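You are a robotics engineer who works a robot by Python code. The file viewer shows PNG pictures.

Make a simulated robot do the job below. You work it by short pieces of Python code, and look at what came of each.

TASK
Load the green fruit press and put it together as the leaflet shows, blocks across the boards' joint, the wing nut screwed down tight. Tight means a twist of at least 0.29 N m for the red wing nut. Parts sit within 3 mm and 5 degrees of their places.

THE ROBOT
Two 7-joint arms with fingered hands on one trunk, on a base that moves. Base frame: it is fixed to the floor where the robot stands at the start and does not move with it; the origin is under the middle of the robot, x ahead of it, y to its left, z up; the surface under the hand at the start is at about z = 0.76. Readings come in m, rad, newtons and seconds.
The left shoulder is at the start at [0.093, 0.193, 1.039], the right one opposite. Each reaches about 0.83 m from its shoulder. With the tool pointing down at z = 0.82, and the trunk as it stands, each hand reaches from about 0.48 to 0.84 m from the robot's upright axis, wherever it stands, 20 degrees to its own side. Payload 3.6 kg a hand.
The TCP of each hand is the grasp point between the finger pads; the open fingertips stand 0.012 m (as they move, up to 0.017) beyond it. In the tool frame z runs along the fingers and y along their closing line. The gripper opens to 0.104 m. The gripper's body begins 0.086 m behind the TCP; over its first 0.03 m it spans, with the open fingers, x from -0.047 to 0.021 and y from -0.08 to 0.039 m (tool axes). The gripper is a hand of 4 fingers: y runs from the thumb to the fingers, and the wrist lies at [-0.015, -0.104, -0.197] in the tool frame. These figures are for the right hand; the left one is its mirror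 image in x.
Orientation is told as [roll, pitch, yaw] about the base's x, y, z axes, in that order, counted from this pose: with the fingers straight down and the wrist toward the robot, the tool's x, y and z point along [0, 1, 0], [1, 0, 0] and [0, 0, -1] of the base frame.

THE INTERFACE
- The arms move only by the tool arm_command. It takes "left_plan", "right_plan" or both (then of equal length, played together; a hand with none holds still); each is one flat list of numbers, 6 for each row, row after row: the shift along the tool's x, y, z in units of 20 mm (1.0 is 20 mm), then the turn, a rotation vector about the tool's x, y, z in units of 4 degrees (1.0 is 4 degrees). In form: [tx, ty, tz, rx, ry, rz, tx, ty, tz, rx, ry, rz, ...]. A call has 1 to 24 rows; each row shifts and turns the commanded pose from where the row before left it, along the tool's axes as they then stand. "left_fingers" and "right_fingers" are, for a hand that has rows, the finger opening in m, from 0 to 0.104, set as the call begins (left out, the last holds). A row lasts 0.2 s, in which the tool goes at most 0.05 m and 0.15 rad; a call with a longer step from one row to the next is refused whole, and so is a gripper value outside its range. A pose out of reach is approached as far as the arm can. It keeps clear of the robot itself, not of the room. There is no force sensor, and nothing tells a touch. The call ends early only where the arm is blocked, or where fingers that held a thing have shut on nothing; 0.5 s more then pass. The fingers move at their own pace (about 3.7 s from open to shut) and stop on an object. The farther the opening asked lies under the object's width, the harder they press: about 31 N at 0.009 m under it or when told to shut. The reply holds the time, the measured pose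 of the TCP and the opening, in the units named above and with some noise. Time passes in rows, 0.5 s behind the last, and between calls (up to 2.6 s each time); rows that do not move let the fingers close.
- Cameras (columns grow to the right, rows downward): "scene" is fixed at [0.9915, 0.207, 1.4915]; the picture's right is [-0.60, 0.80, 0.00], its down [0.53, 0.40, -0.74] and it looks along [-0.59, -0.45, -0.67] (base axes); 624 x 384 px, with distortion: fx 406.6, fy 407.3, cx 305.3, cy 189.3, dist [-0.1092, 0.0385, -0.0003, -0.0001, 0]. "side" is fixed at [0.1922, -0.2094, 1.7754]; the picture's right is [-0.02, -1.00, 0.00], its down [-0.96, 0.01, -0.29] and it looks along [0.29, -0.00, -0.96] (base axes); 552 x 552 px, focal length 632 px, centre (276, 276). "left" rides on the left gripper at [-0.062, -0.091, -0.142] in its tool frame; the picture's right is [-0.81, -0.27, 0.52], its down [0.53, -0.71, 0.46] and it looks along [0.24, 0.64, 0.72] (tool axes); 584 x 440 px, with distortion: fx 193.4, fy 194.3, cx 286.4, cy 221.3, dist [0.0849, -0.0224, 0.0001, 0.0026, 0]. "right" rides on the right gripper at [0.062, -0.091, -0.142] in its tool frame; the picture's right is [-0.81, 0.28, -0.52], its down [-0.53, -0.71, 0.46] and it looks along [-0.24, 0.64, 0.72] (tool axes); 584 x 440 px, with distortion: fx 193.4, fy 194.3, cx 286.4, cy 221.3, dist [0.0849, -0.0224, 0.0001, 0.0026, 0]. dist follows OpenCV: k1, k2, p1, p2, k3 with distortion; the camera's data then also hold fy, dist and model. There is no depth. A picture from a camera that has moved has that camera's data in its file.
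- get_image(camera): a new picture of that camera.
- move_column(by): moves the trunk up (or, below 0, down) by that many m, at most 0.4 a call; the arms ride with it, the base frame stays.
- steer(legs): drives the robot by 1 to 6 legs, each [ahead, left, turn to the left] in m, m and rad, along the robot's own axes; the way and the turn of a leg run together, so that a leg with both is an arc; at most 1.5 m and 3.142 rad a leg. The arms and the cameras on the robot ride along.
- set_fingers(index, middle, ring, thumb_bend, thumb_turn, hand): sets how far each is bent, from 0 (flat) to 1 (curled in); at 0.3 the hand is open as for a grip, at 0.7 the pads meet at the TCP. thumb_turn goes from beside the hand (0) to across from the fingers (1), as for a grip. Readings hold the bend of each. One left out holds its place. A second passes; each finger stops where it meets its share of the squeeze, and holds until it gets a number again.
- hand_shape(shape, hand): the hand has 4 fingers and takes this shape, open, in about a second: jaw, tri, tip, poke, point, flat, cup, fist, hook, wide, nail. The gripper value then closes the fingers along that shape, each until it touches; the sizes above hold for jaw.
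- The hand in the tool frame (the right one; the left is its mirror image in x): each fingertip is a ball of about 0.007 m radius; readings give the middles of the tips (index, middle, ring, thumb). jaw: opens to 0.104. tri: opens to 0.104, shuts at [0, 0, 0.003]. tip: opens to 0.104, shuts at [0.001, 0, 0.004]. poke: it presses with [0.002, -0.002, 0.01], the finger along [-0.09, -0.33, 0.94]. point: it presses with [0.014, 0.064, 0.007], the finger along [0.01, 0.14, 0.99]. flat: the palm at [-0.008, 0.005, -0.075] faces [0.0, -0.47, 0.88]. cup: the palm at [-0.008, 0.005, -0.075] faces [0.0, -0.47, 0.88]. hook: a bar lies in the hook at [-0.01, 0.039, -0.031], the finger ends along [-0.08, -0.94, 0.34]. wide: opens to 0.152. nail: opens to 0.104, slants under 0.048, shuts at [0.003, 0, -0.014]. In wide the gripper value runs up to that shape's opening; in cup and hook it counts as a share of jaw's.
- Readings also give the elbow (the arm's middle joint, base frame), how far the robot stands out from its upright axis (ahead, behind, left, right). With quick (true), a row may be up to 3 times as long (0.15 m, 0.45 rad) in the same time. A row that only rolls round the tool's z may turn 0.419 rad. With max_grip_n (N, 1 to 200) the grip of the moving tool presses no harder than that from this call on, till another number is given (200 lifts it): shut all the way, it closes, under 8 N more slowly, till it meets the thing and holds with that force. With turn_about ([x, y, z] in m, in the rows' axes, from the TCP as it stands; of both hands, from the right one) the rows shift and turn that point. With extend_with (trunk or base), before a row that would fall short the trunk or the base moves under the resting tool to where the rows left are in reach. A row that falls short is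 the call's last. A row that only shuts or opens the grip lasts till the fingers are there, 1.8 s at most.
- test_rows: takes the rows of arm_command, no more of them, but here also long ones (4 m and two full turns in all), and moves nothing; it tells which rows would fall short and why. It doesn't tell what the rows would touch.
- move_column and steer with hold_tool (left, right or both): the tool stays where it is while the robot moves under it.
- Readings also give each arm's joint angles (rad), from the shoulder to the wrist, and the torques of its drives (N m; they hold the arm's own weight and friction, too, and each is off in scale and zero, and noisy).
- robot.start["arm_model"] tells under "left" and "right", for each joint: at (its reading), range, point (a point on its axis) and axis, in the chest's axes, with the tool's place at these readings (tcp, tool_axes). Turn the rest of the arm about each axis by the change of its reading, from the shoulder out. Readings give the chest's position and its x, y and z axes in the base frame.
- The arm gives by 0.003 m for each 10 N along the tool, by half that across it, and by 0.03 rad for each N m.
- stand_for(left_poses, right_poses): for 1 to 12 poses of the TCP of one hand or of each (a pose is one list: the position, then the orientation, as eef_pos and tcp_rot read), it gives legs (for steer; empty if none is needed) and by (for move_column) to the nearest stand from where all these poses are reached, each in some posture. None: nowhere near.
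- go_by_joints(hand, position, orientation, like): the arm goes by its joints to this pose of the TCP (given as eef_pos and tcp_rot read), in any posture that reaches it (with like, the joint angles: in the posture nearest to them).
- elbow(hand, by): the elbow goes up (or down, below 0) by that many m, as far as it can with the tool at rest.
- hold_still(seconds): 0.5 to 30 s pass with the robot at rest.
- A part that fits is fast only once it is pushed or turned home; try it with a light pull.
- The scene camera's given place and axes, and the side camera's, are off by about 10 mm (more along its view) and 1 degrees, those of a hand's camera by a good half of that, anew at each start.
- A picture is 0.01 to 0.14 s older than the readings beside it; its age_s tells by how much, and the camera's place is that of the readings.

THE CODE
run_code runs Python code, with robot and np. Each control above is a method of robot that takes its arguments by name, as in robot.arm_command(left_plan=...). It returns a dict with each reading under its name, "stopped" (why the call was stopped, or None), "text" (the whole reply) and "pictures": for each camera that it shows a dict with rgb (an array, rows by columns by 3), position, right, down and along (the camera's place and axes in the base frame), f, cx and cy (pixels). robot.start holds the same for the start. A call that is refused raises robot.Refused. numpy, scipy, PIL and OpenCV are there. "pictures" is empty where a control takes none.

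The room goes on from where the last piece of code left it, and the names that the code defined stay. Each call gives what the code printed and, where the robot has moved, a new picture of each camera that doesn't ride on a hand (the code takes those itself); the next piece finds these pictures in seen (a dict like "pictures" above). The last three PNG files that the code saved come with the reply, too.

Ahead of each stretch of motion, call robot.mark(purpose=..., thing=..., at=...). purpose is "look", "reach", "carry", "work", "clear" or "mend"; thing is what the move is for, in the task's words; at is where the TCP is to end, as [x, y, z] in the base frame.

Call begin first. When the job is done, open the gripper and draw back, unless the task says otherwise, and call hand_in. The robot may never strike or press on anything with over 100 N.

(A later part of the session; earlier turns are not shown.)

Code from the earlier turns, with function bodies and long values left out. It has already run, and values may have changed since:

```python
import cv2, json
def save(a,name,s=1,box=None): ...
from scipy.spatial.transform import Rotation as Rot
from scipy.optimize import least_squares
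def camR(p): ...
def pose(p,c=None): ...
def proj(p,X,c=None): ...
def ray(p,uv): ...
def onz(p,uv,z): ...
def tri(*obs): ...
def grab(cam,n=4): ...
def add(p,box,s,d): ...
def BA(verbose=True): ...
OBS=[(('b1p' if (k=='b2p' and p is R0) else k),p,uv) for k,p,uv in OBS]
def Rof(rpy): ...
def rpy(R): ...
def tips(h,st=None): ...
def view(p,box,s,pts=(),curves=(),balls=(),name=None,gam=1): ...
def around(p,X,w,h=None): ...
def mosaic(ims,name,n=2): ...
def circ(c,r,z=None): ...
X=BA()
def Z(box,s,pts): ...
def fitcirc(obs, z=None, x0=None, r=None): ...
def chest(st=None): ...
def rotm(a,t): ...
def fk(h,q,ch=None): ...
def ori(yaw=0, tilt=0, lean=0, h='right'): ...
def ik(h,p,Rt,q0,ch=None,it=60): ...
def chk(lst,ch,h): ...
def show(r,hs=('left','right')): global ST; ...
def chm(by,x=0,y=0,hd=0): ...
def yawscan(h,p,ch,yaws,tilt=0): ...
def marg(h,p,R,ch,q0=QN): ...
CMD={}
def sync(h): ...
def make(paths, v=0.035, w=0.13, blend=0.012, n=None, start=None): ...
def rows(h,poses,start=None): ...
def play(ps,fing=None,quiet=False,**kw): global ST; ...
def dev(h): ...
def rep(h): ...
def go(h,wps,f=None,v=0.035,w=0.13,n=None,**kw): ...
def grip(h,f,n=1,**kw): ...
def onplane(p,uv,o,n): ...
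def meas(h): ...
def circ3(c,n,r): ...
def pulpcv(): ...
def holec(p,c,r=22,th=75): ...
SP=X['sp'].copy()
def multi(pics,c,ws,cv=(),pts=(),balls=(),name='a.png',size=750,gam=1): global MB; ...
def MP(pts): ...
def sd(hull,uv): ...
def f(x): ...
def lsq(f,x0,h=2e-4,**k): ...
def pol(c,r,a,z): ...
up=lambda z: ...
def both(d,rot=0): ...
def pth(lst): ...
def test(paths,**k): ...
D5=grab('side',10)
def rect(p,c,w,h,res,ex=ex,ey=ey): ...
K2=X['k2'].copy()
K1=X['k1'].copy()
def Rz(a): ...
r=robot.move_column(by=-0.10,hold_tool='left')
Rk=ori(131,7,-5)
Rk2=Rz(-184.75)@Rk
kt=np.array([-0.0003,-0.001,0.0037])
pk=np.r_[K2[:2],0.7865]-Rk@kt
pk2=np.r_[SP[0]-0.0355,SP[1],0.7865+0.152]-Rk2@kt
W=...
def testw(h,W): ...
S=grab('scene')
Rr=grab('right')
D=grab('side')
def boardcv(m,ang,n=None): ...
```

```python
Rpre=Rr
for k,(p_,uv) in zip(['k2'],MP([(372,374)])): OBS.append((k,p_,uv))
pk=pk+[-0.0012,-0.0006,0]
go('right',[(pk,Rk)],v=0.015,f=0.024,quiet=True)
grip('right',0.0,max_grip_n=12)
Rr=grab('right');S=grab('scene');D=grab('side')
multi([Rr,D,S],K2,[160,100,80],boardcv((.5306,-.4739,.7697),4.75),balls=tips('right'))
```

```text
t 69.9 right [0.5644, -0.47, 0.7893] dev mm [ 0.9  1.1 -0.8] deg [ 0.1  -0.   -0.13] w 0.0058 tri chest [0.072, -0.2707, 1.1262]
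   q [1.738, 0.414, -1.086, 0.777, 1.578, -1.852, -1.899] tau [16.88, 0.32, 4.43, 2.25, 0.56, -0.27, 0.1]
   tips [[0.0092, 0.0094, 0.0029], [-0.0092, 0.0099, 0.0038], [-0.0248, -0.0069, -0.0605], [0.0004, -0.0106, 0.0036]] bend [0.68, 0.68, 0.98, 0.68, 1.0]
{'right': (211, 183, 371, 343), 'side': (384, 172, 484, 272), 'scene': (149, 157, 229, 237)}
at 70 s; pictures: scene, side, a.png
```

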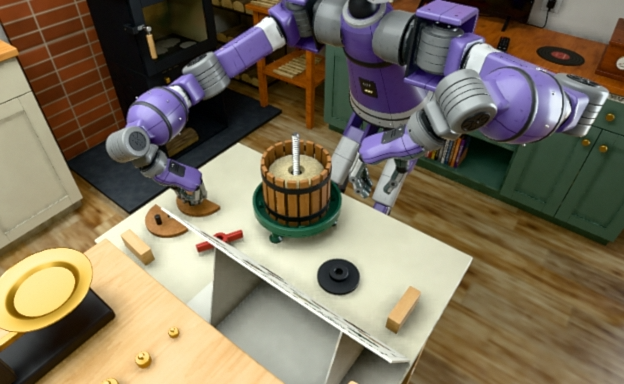

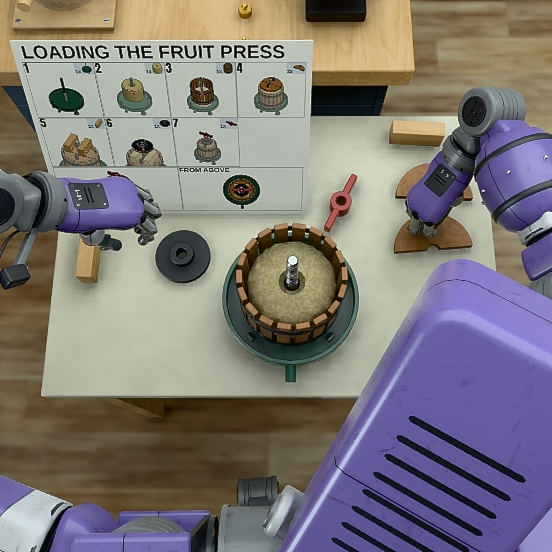

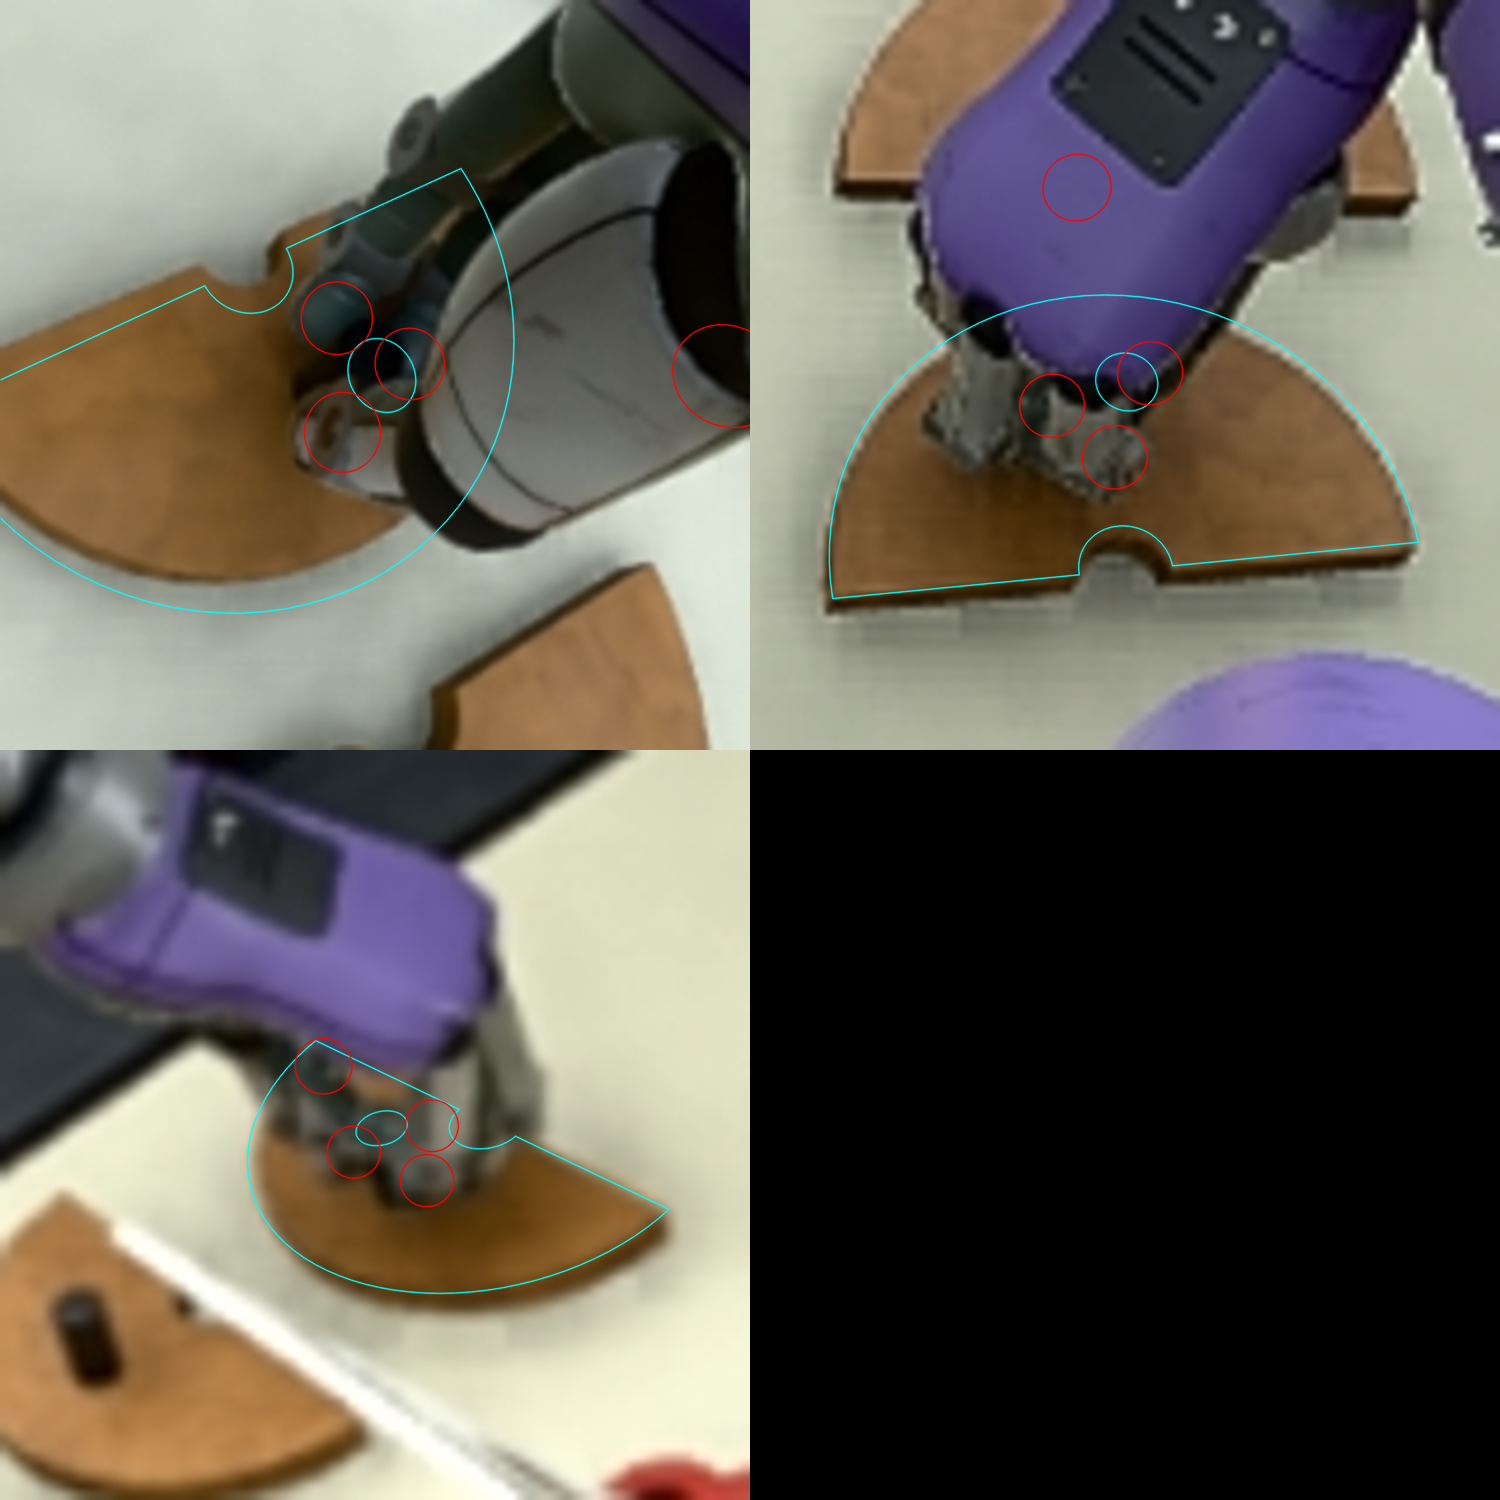

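```python
Rgr=Rr
W=[(pk+up(.04),Rk),((.52,-.42,.95),Rz(-60)@Rk),((.47,-.37,1.03),Rz(-150)@Rk),((.43,-.31,1.06),Rz(-180)@Rk),(pk2+[-.008,0,.105],Rk2),(pk2+[-.005,0,.044],Rk2)]
if testw('right',W):
    robot.mark(purpose='carry',thing='half board',at=pk2.tolist())
    go('right',W,v=[.02,.035,.035,.03,.03,.018],w=0.135)
    L=grab('left');S=grab('scene');Rr=grab('right');D=grab('side')
    m=np.r_[SP[0]-.0055,SP[1],.9217+.044]
    multi([Rr,D,S,L],m,[200,130,100,130],boardcv(m,180),[SP])
```

```text
every row is in reach
t 77.6 right [0.3977, -0.231, 0.985] dev mm [ 1.5  0.5 -1.1] deg [ 0.24 -0.16  0.1 ] w 0.004 tri chest [0.0717, -0.2707, 1.1262]
   q [2.611, 0.08, -1.709, 2.035, 1.693, -1.777, 2.857] tau [11.49, 2.03, 5.6, -3.46, -0.64, -0.47, 0.2]
   tips [[0.0088, 0.0106, 0.0045], [-0.0089, 0.0073, 0.0036], [-0.0245, -0.0045, -0.0663], [0.0012, -0.0103, 0.0034]] bend [0.67, 0.7, 1.0, 0.69, 1.0]
{'right': (164, 141, 364, 341), 'side': (227, 209, 357, 339), 'scene': (247, 99, 347, 199), 'left': (247, 61, 377, 191)}
at 78 s; pictures: scene, side, a.png
```

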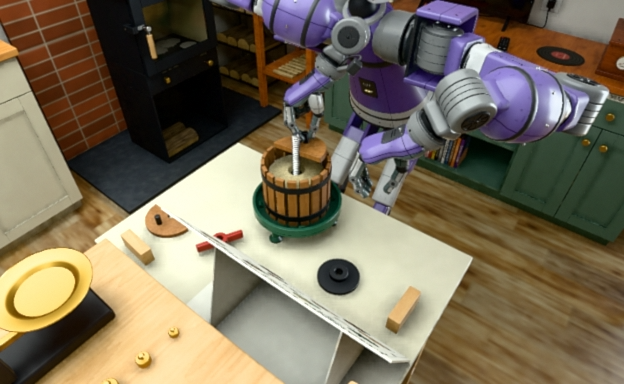

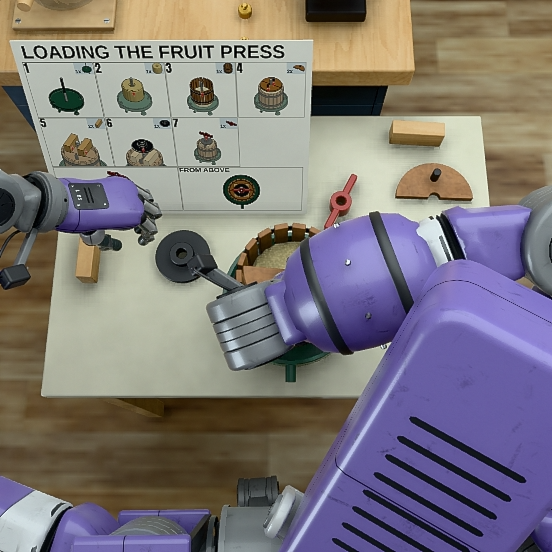

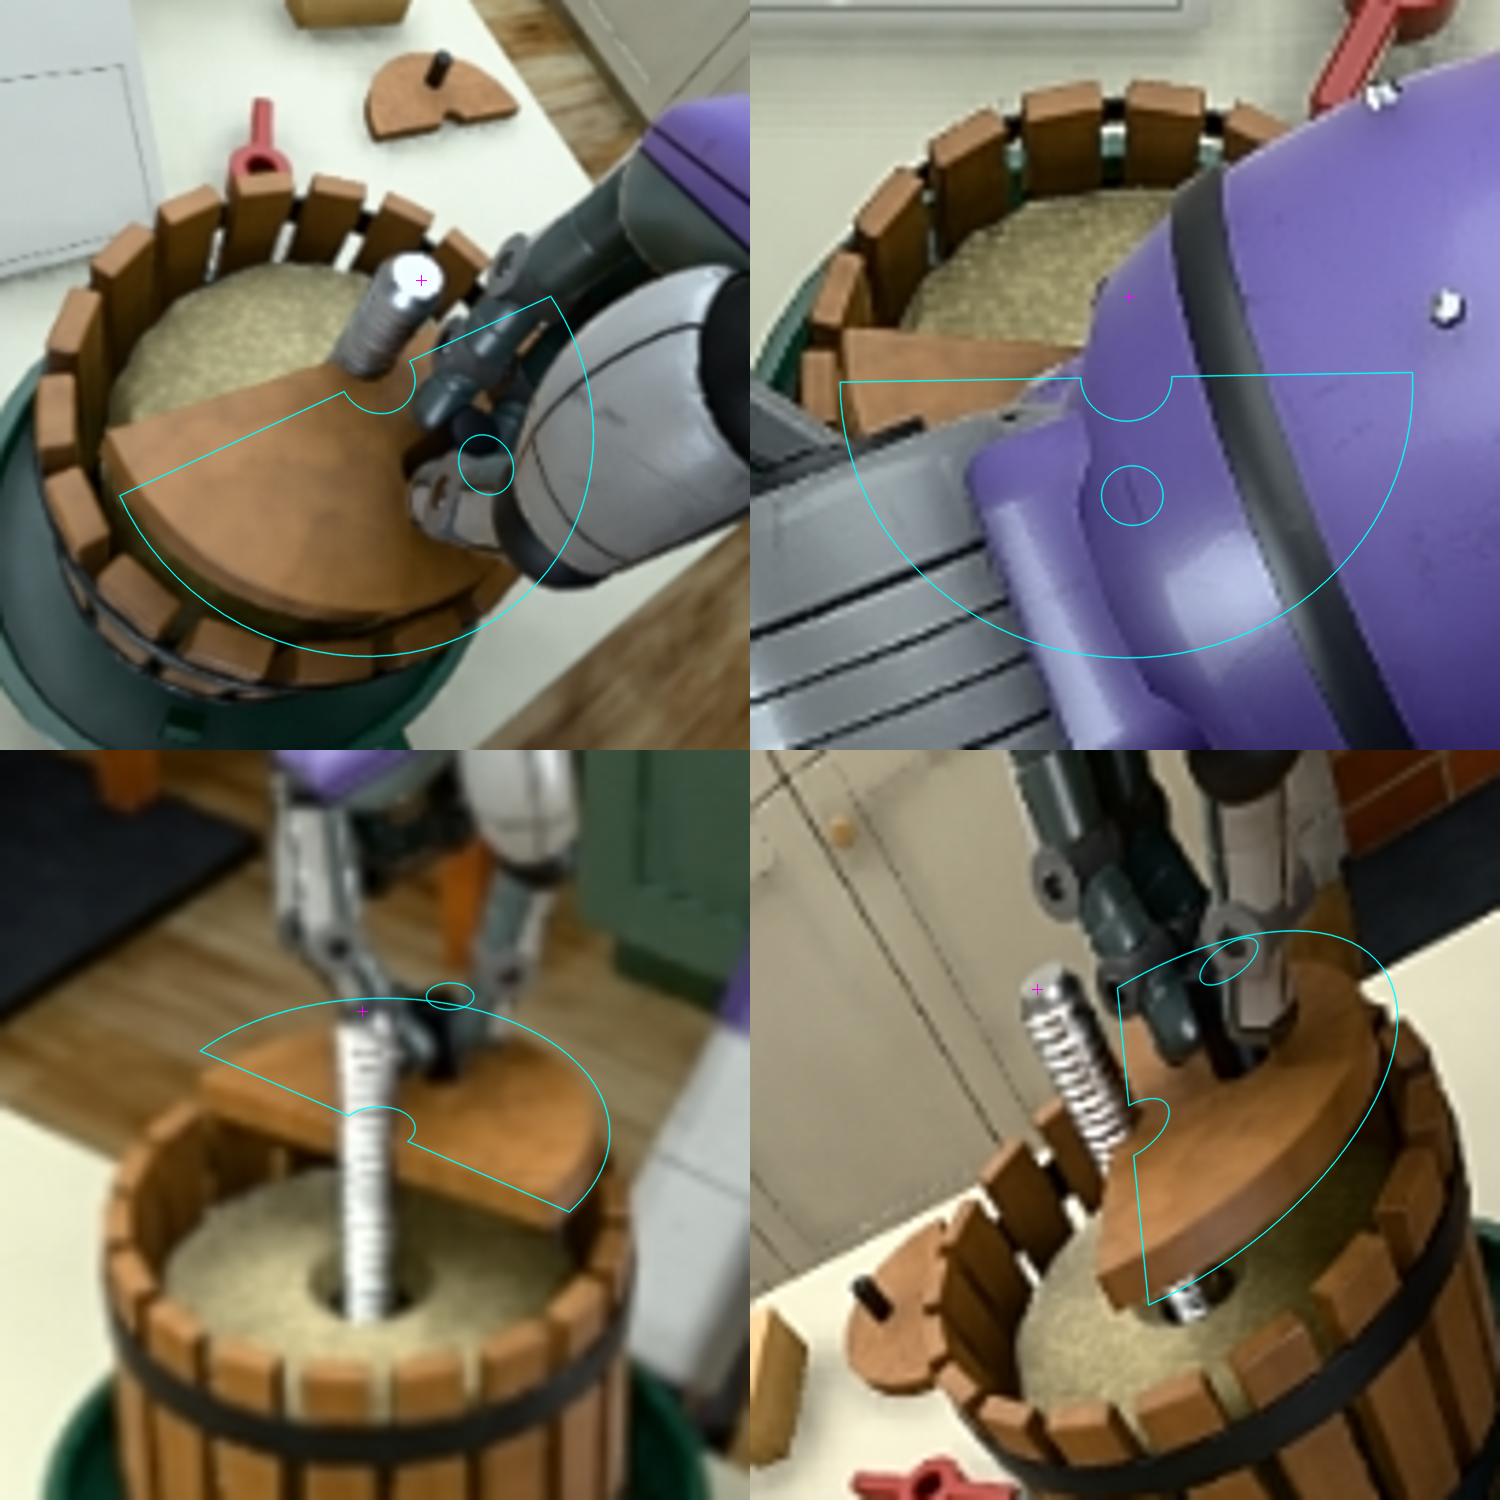

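```python
# stave tops from the free side picture
im=rect(D5,np.r_[SP[:2],.942],.18,.18,.0002,np.array([0,-1.,0]),np.array([-1.,0,0]))
a=im.astype(int); msk=((a[...,0]>125)&(a[...,0]-a[...,1]>28)&(a[...,1]-a[...,2]>12)).astype(np.uint8)
n_,lab,stt,cen=cv2.connectedComponentsWithStats(msk)
pts=np.array([[SP[0]-(c[1]*.0002-.09),SP[1]-(c[0]*.0002-.09)] for c,s_ in zip(cen[1:],stt[1:]) if 1200<s_[4]<6000 and .066<np.hypot(*(c*.0002-.09))<.078])
s=least_squares(lambda x:np.linalg.norm(pts-x[:2],axis=1)-x[2],[.436,-.23,.07]); ang=np.degrees(np.arctan2(*(pts-s.x[:2]).T[::-1])); print(len(pts),s.x,(s.x[:2]-SP[:2])*1000,(ang%20).round(1))
BK=s.x[:2]; STV=np.array([pol(BK,s.x[2],np.median(ang%20)+20*k,.942) for k in range(18)])
multi([Rr,D,S,L],m,[200,130,100,130],[],[SP,STV,K1,X['nut']])
```

```text
18 [ 0.4365 -0.2305  0.0719] [ 0.4602 -0.1808] [10.6 10.4 10.3 10.5 10.8 10.5 10.9 10.4 10.5 10.3 10.9 10.2 10.7 10.3 10.8 10.3 10.6 10.5]
{'right': (164, 141, 364, 341), 'side': (227, 209, 357, 339), 'scene': (247, 99, 347, 199), 'left': (247, 61, 377, 191)}
at 78 s; pictures: a.png
```

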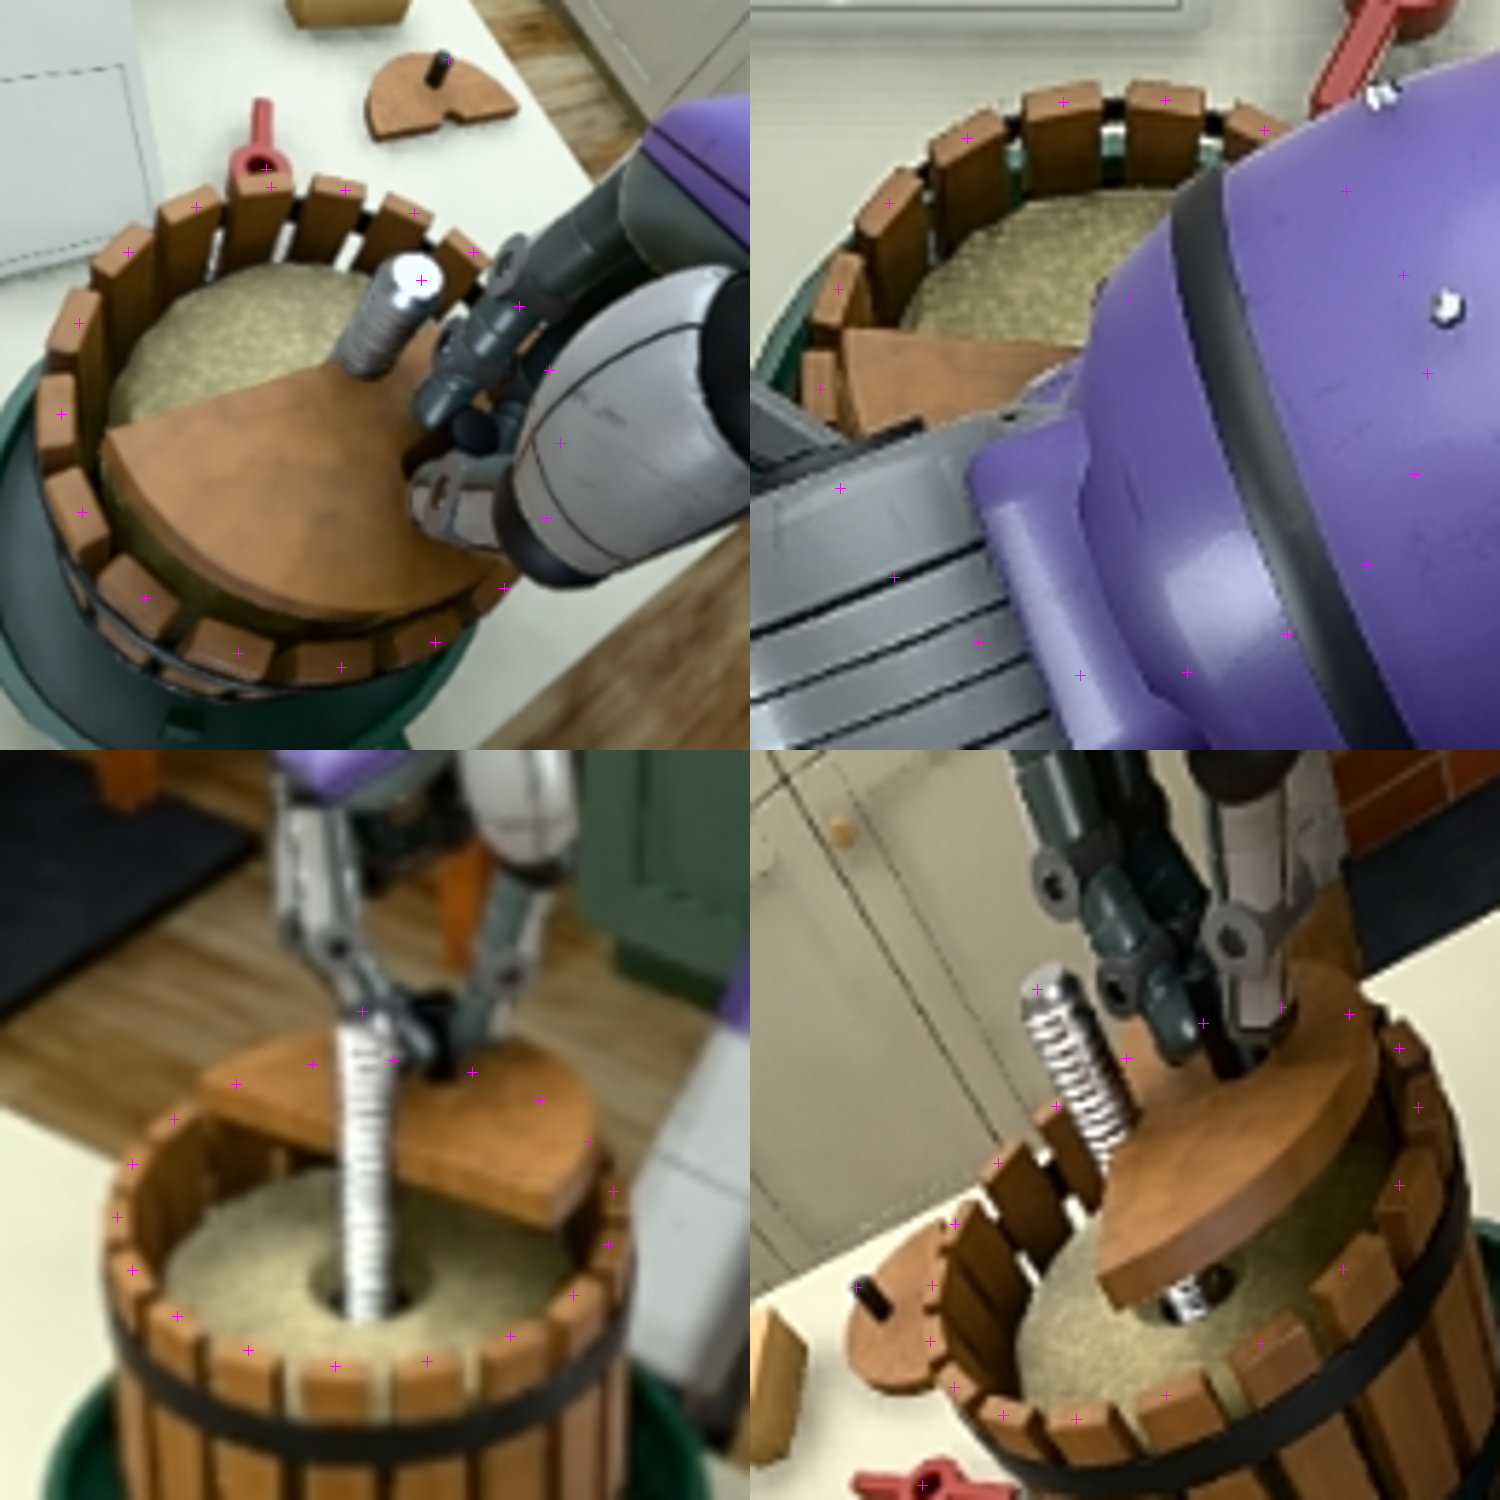

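```python
def bias(p,du,dv): p['cx']=286.4+du; p['cy']=221.3+dv
bias(Rr,-1.8,-1.1); bias(L,0.8,-1.0)
def segd(q,uv):
    i=np.argmin(((0.5*(q[1:]+q[:-1])-uv)**2).sum(1)); t=q[i+1]-q[i]; t/=np.linalg.norm(t); d=uv-q[i]; return t[0]*d[1]-t[1]*d[0]
def fitpose(pts,curves,x0,prior=None):
    # pts: [(local xyz,[(pic,uv)])], curves: [(local Nx3,[(pic,uv)])]; x = xyz, tilt x, tilt y, yaw
    def T(x,Q): return x[:3]+np.atleast_2d(Q)@(Rot.from_rotvec([x[3],x[4],0])*Rot.from_euler('z',x[5])).as_matrix().T
    def f(x):
        o=[]
        for Q,ob in pts:
            for p,uv in ob: o+=list(proj(p,T(x,Q))[0]-uv)
        for C,ob in curves:
            for p,uv in ob: o.append(segd(proj(p,T(x,C)),uv))
        if prior is not None: o+=list((x-np.array(x0))/np.array(prior)*0.4)
        return np.array(o)
    s=lsq(f,x0,1e-4,loss='soft_l1'); sd_=np.sqrt(np.diag(np.linalg.inv(s.jac.T@s.jac)))*0.4
    print('rel mm',((s.x[:2]-SP[:2])*1000).round(1),'z',s.x[2].round(4),'tilt,yaw deg',np.degrees(s.x[3:]).round(1),'rms',np.sqrt(np.mean(s.fun**2)).round(2),'sd',(sd_[:3]*1000).round(1),np.degrees(sd_[3:]).round(1))
    return s.x[:3],(Rot.from_rotvec([s.x[3],s.x[4],0])*Rot.from_euler('z',s.x[5])).as_matrix()
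th=np.radians(np.linspace(-90,90,181)); ARC=np.c_[.066*np.cos(th)-.0003,.066*np.sin(th),0*th]; EDGE=np.c_[0*th,np.linspace(-.066,.066,181),0*th]
bp,bR=fitpose([((0,-.066,0),MP([(108,432),(843,329),(549,1207),(1100,1283)])),((0,.066,0),MP([(203,1076)]))],
 [(EDGE,MP([(200,405),(320,366),(1060,345),(1108,1200)])),(ARC,MP([(150,505),(220,565),(300,600),(400,608),(470,582),(857,410),(260,1048),(320,1034),(520,1052),(580,1100),(590,1150),(1200,1228),(1290,1150),(1350,1060),(1350,985)]))],[*m,0,0,np.pi])
def bcv(p,R): return [p+c@R.T for c in boardcv((0,0,0),0)]
multi([Rr,D,S,L],m,[200,130,100,130],bcv(bp,bR),[SP])
```

```text
rel mm [ 1.9 -1.8] z 0.9643 tilt,yaw deg [  8.1   0.4 177.9] rms 0.71 sd [0.2 0.2 0.6] [0.4 0.7 0.3]
{'right': (162, 140, 362, 340), 'side': (227, 209, 357, 339), 'scene': (247, 99, 347, 199), 'left': (248, 60, 378, 190)}
at 78 s; pictures: a.png
```

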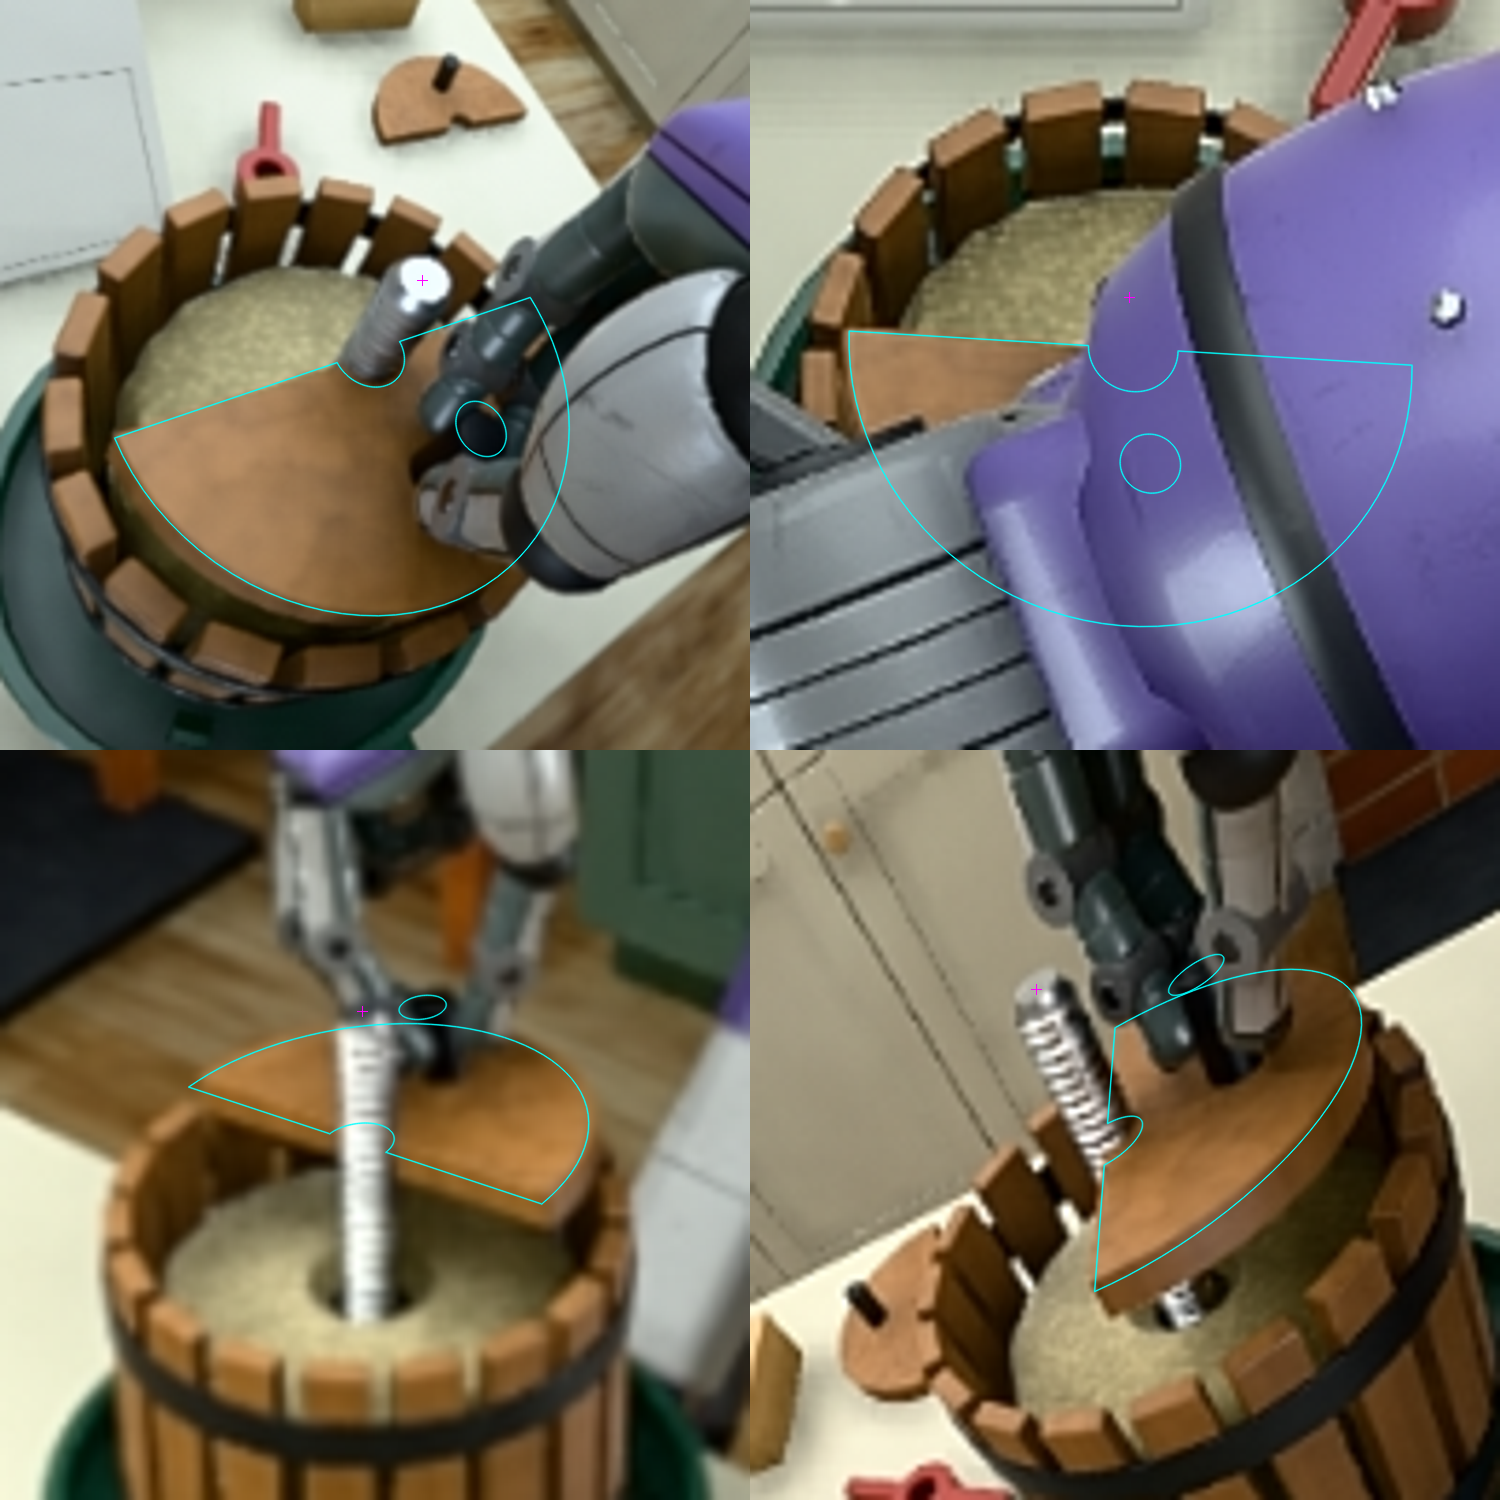

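```python
pm,Rm=meas('right')
J={'pip':tri(*MP([(515,263),(1046,890),(338,945)])),'dip':tri(*MP([(455,350),(1112,1000)])),'knuckle':tri(*MP([(645,148),(325,797)]))}
for k,v in J.items(): print(k,Rm.T@(v-pm))
print('board origin in tool',Rm.T@(bp-pm),'up',Rm.T@bR[:,2])
for h in (0.03,0.05,0.07,0.087): print('spindle in tool at',h,Rm.T@(bp+h*bR[:,2]-pm))
view(L,(250,0,400,150),7,name='a.png',gam=.8);
```

```text
pip [ 0.0202  0.0267 -0.0349]
dip [ 0.017   0.0191 -0.0081]
knuckle [ 0.0215  0.0235 -0.0775]
board origin in tool [0.0292 0.0266 0.0223] up [ 0.0486  0.0281 -0.9984]
spindle in tool at 0.03 [ 0.0306  0.0274 -0.0077]
spindle in tool at 0.05 [ 0.0316  0.028  -0.0276]
spindle in tool at 0.07 [ 0.0326  0.0285 -0.0476]
spindle in tool at 0.087 [ 0.0334  0.029  -0.0646]
at 78 s; pictures: a.png
```

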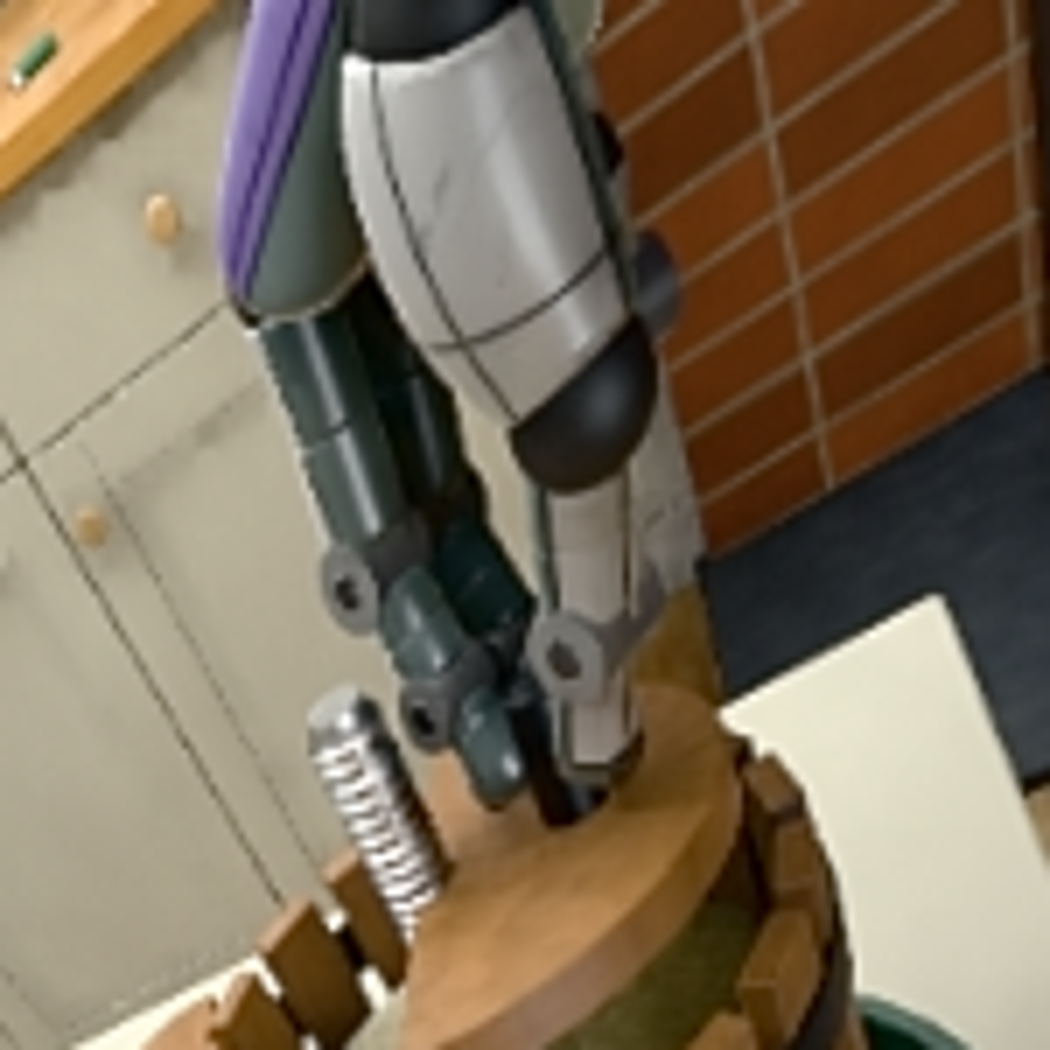

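```python
YAW0=-1.2
def handfor(h,op,oR,tp,tR):
    p,R=CMD[h]; dR=tR@oR.T; return np.array(tp)+dR@(p-op),dR@R
bp=bp+[-0.0004,0.0006,0]
tR=Rot.from_rotvec(np.radians([1.5,0,0])).as_matrix()@Rz(180+YAW0); tp=np.r_[SP[0]+.0005,SP[1],.957]
w1=handfor('right',bp,bR,tp,tR)
if testw('right',[w1,(w1[0]-up(.036),w1[1])]):
    go('right',[w1],v=.006,w=.04)
    L=grab('left');S=grab('scene');Rr=grab('right');D=grab('side'); bias(Rr,-1.8,-1.1); bias(L,0.8,-1.0)
    multi([Rr,D,S,L],tp,[200,130,100,130],bcv(tp,tR),[SP,STV])
```

```text
every row is in reach
t 78.8 right [0.3963, -0.2272, 0.9775] dev mm [ 1.2  1.2 -0.9] deg [ 0.41 -0.06  0.05] w 0.0037 tri chest [0.072, -0.2708, 1.1262]
   q [2.613, -0.014, -1.744, 1.97, 1.707, -1.836, 2.824] tau [12.31, 2.37, 5.66, -3.65, -0.55, -0.43, 0.15]
   tips [[0.0088, 0.0106, 0.0045], [-0.009, 0.007, 0.0028], [-0.0245, -0.0045, -0.0663], [0.0012, -0.0103, 0.0034]] bend [0.67, 0.7, 1.0, 0.69, 1.0]
{'right': (160, 132, 360, 332), 'side': (226, 206, 356, 336), 'scene': (245, 104, 345, 204), 'left': (247, 67, 377, 197)}
at 79 s; pictures: scene, side, a.png
```

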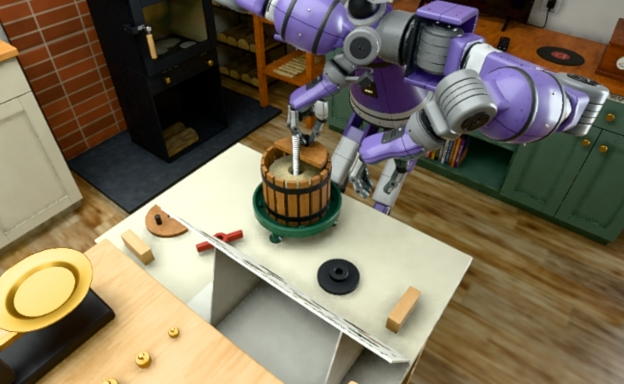

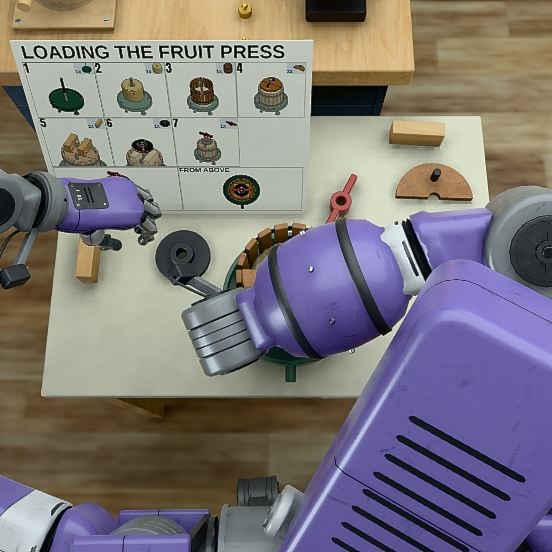

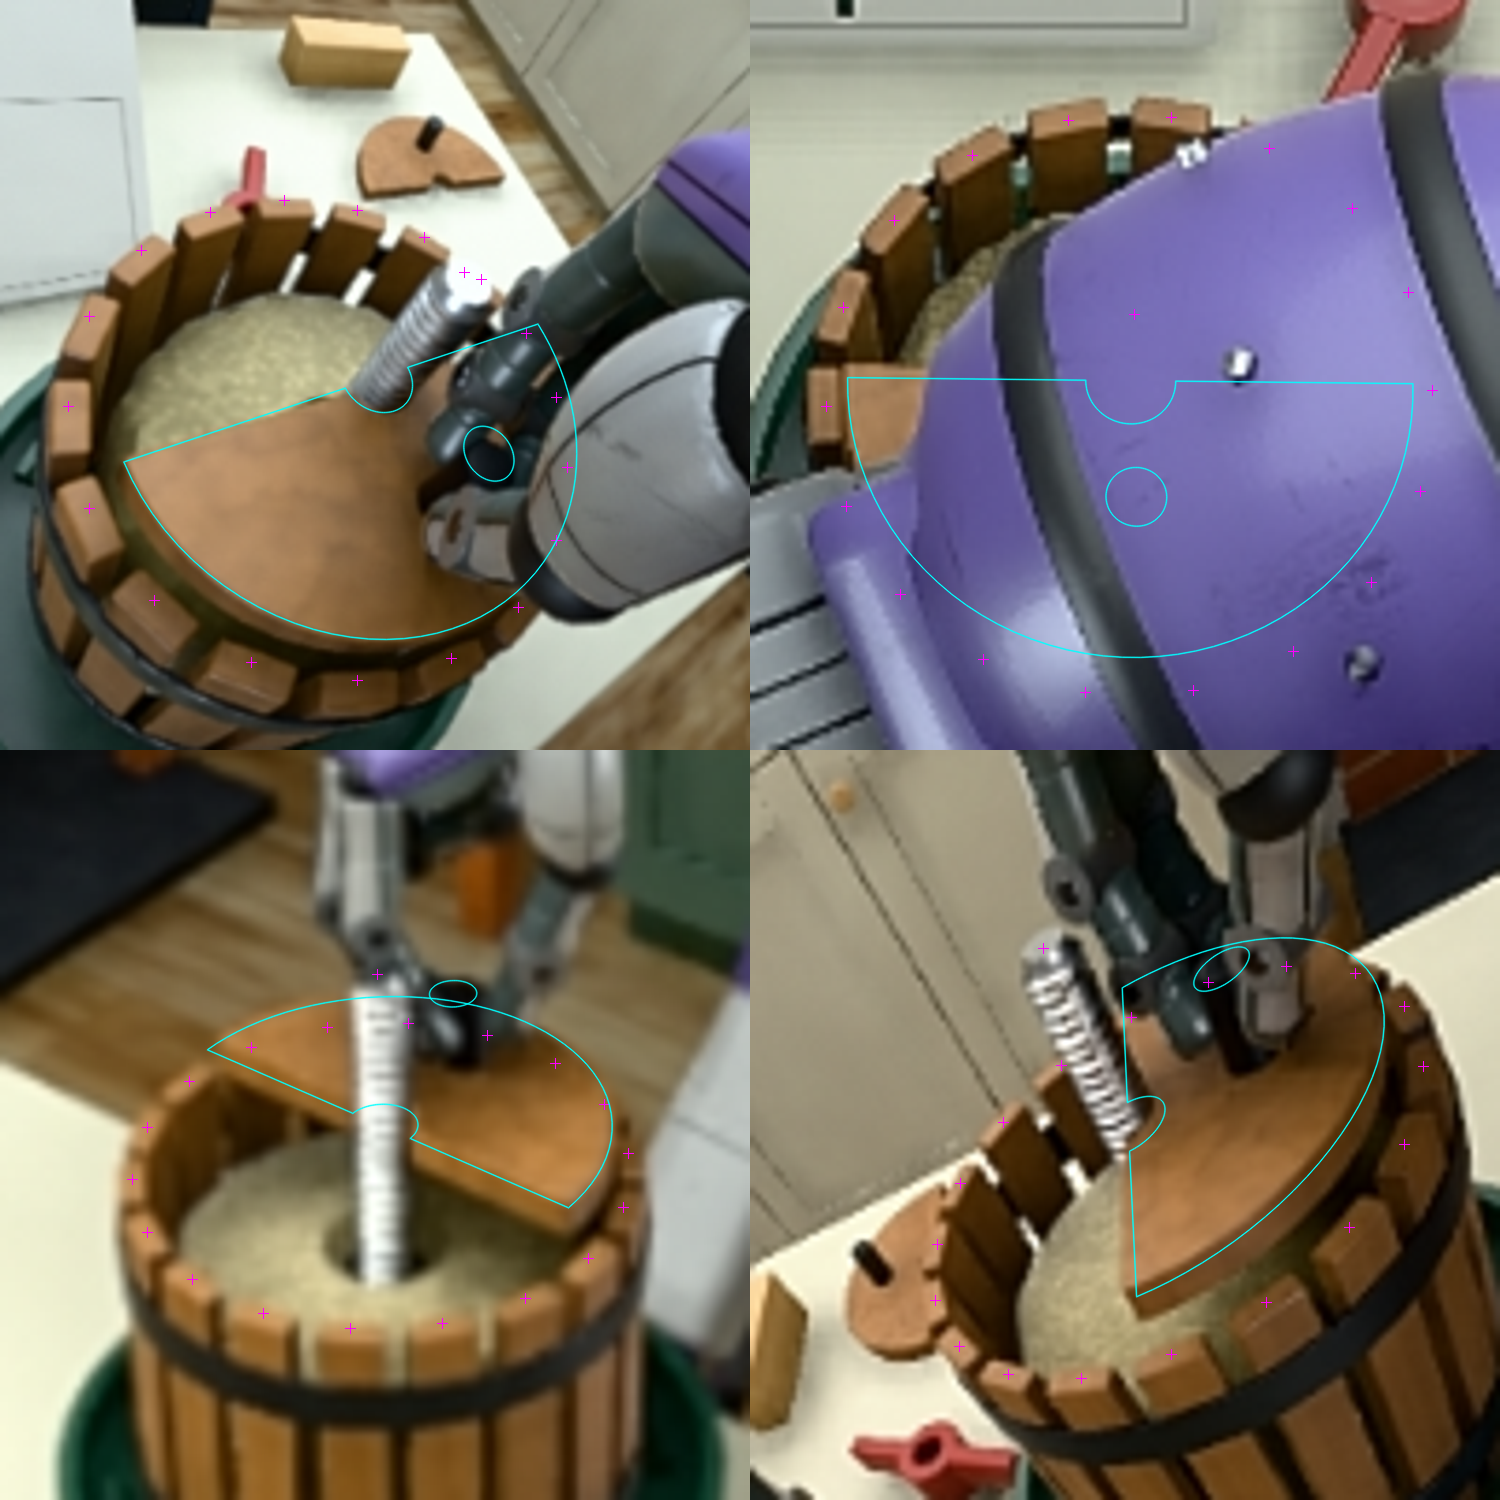

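```python
obsP=[((0,-.066,0),MP([(125,461),(843,364),(568,1214),(1122,1297)])),((0,.066,0),MP([(217,1050)]))]
obsC=[(EDGE,MP([(230,425),(338,389),(920,368),(1120,1200)])),(ARC,MP([(165,530),(240,597),(330,631),(420,633),(485,607),(855,440),(280,1020),(560,1045),(605,1095),(613,1150),(1230,1243),(1310,1165),(1368,1070),(1375,990)]))]
bias(Rr,-1.9,1.3)
bp,bR=fitpose(obsP,obsC,[*tp,0,0,np.pi])
```

```text
rel mm [ 2.5 -0. ] z 0.9575 tilt,yaw deg [  1.9  -0.6 178.5] rms 0.7 sd [0.2 0.3 0.6] [0.4 0.8 0.3]
at 79 s; pictures: none, as the robot has not moved
```

```python
tR=Rot.from_rotvec(np.radians([0.8,0,0])).as_matrix()@Rz(180+YAW0); tp=np.r_[SP[0]-.0002,SP[1],.9222]
w1=handfor('right',bp,bR,np.r_[SP[0]+.0012,SP[1],.946],tR); w2=handfor('right',bp,bR,tp,tR)
go('right',[w1,w2],v=.006,w=.04)
def look4():
    global L,S,Rr,D
    L=grab('left');S=grab('scene');Rr=grab('right');D=grab('side')
look4(); bias(Rr,-1.8,0); bias(L,0.8,-1.0)
multi([Rr,D,S,L],tp+up(.02),[200,130,100,130],bcv(tp,tR),[SP,STV])
```

```text
t 80.6 right [0.3945, -0.228, 0.9433] dev mm [ 1.9  0.2 -0.2] deg [ 0.28 -0.13  0.02] w 0.0037 tri chest [0.072, -0.2707, 1.126]
   q [2.454, -0.03, -1.735, 1.974, 1.593, -1.916, 2.864] tau [11.74, 1.63, 5.62, -2.25, -0.02, -0.37, 0.1]
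   tips [[0.0088, 0.0106, 0.0045], [-0.0097, 0.0087, 0.0035], [-0.0245, -0.0045, -0.0663], [0.0005, -0.0098, 0.0033]] bend [0.67, 0.7, 1.0, 0.69, 1.0]
{'right': (168, 124, 368, 324), 'side': (226, 210, 356, 340), 'scene': (246, 109, 346, 209), 'left': (251, 74, 381, 204)}
at 81 s; pictures: scene, side, a.png
```

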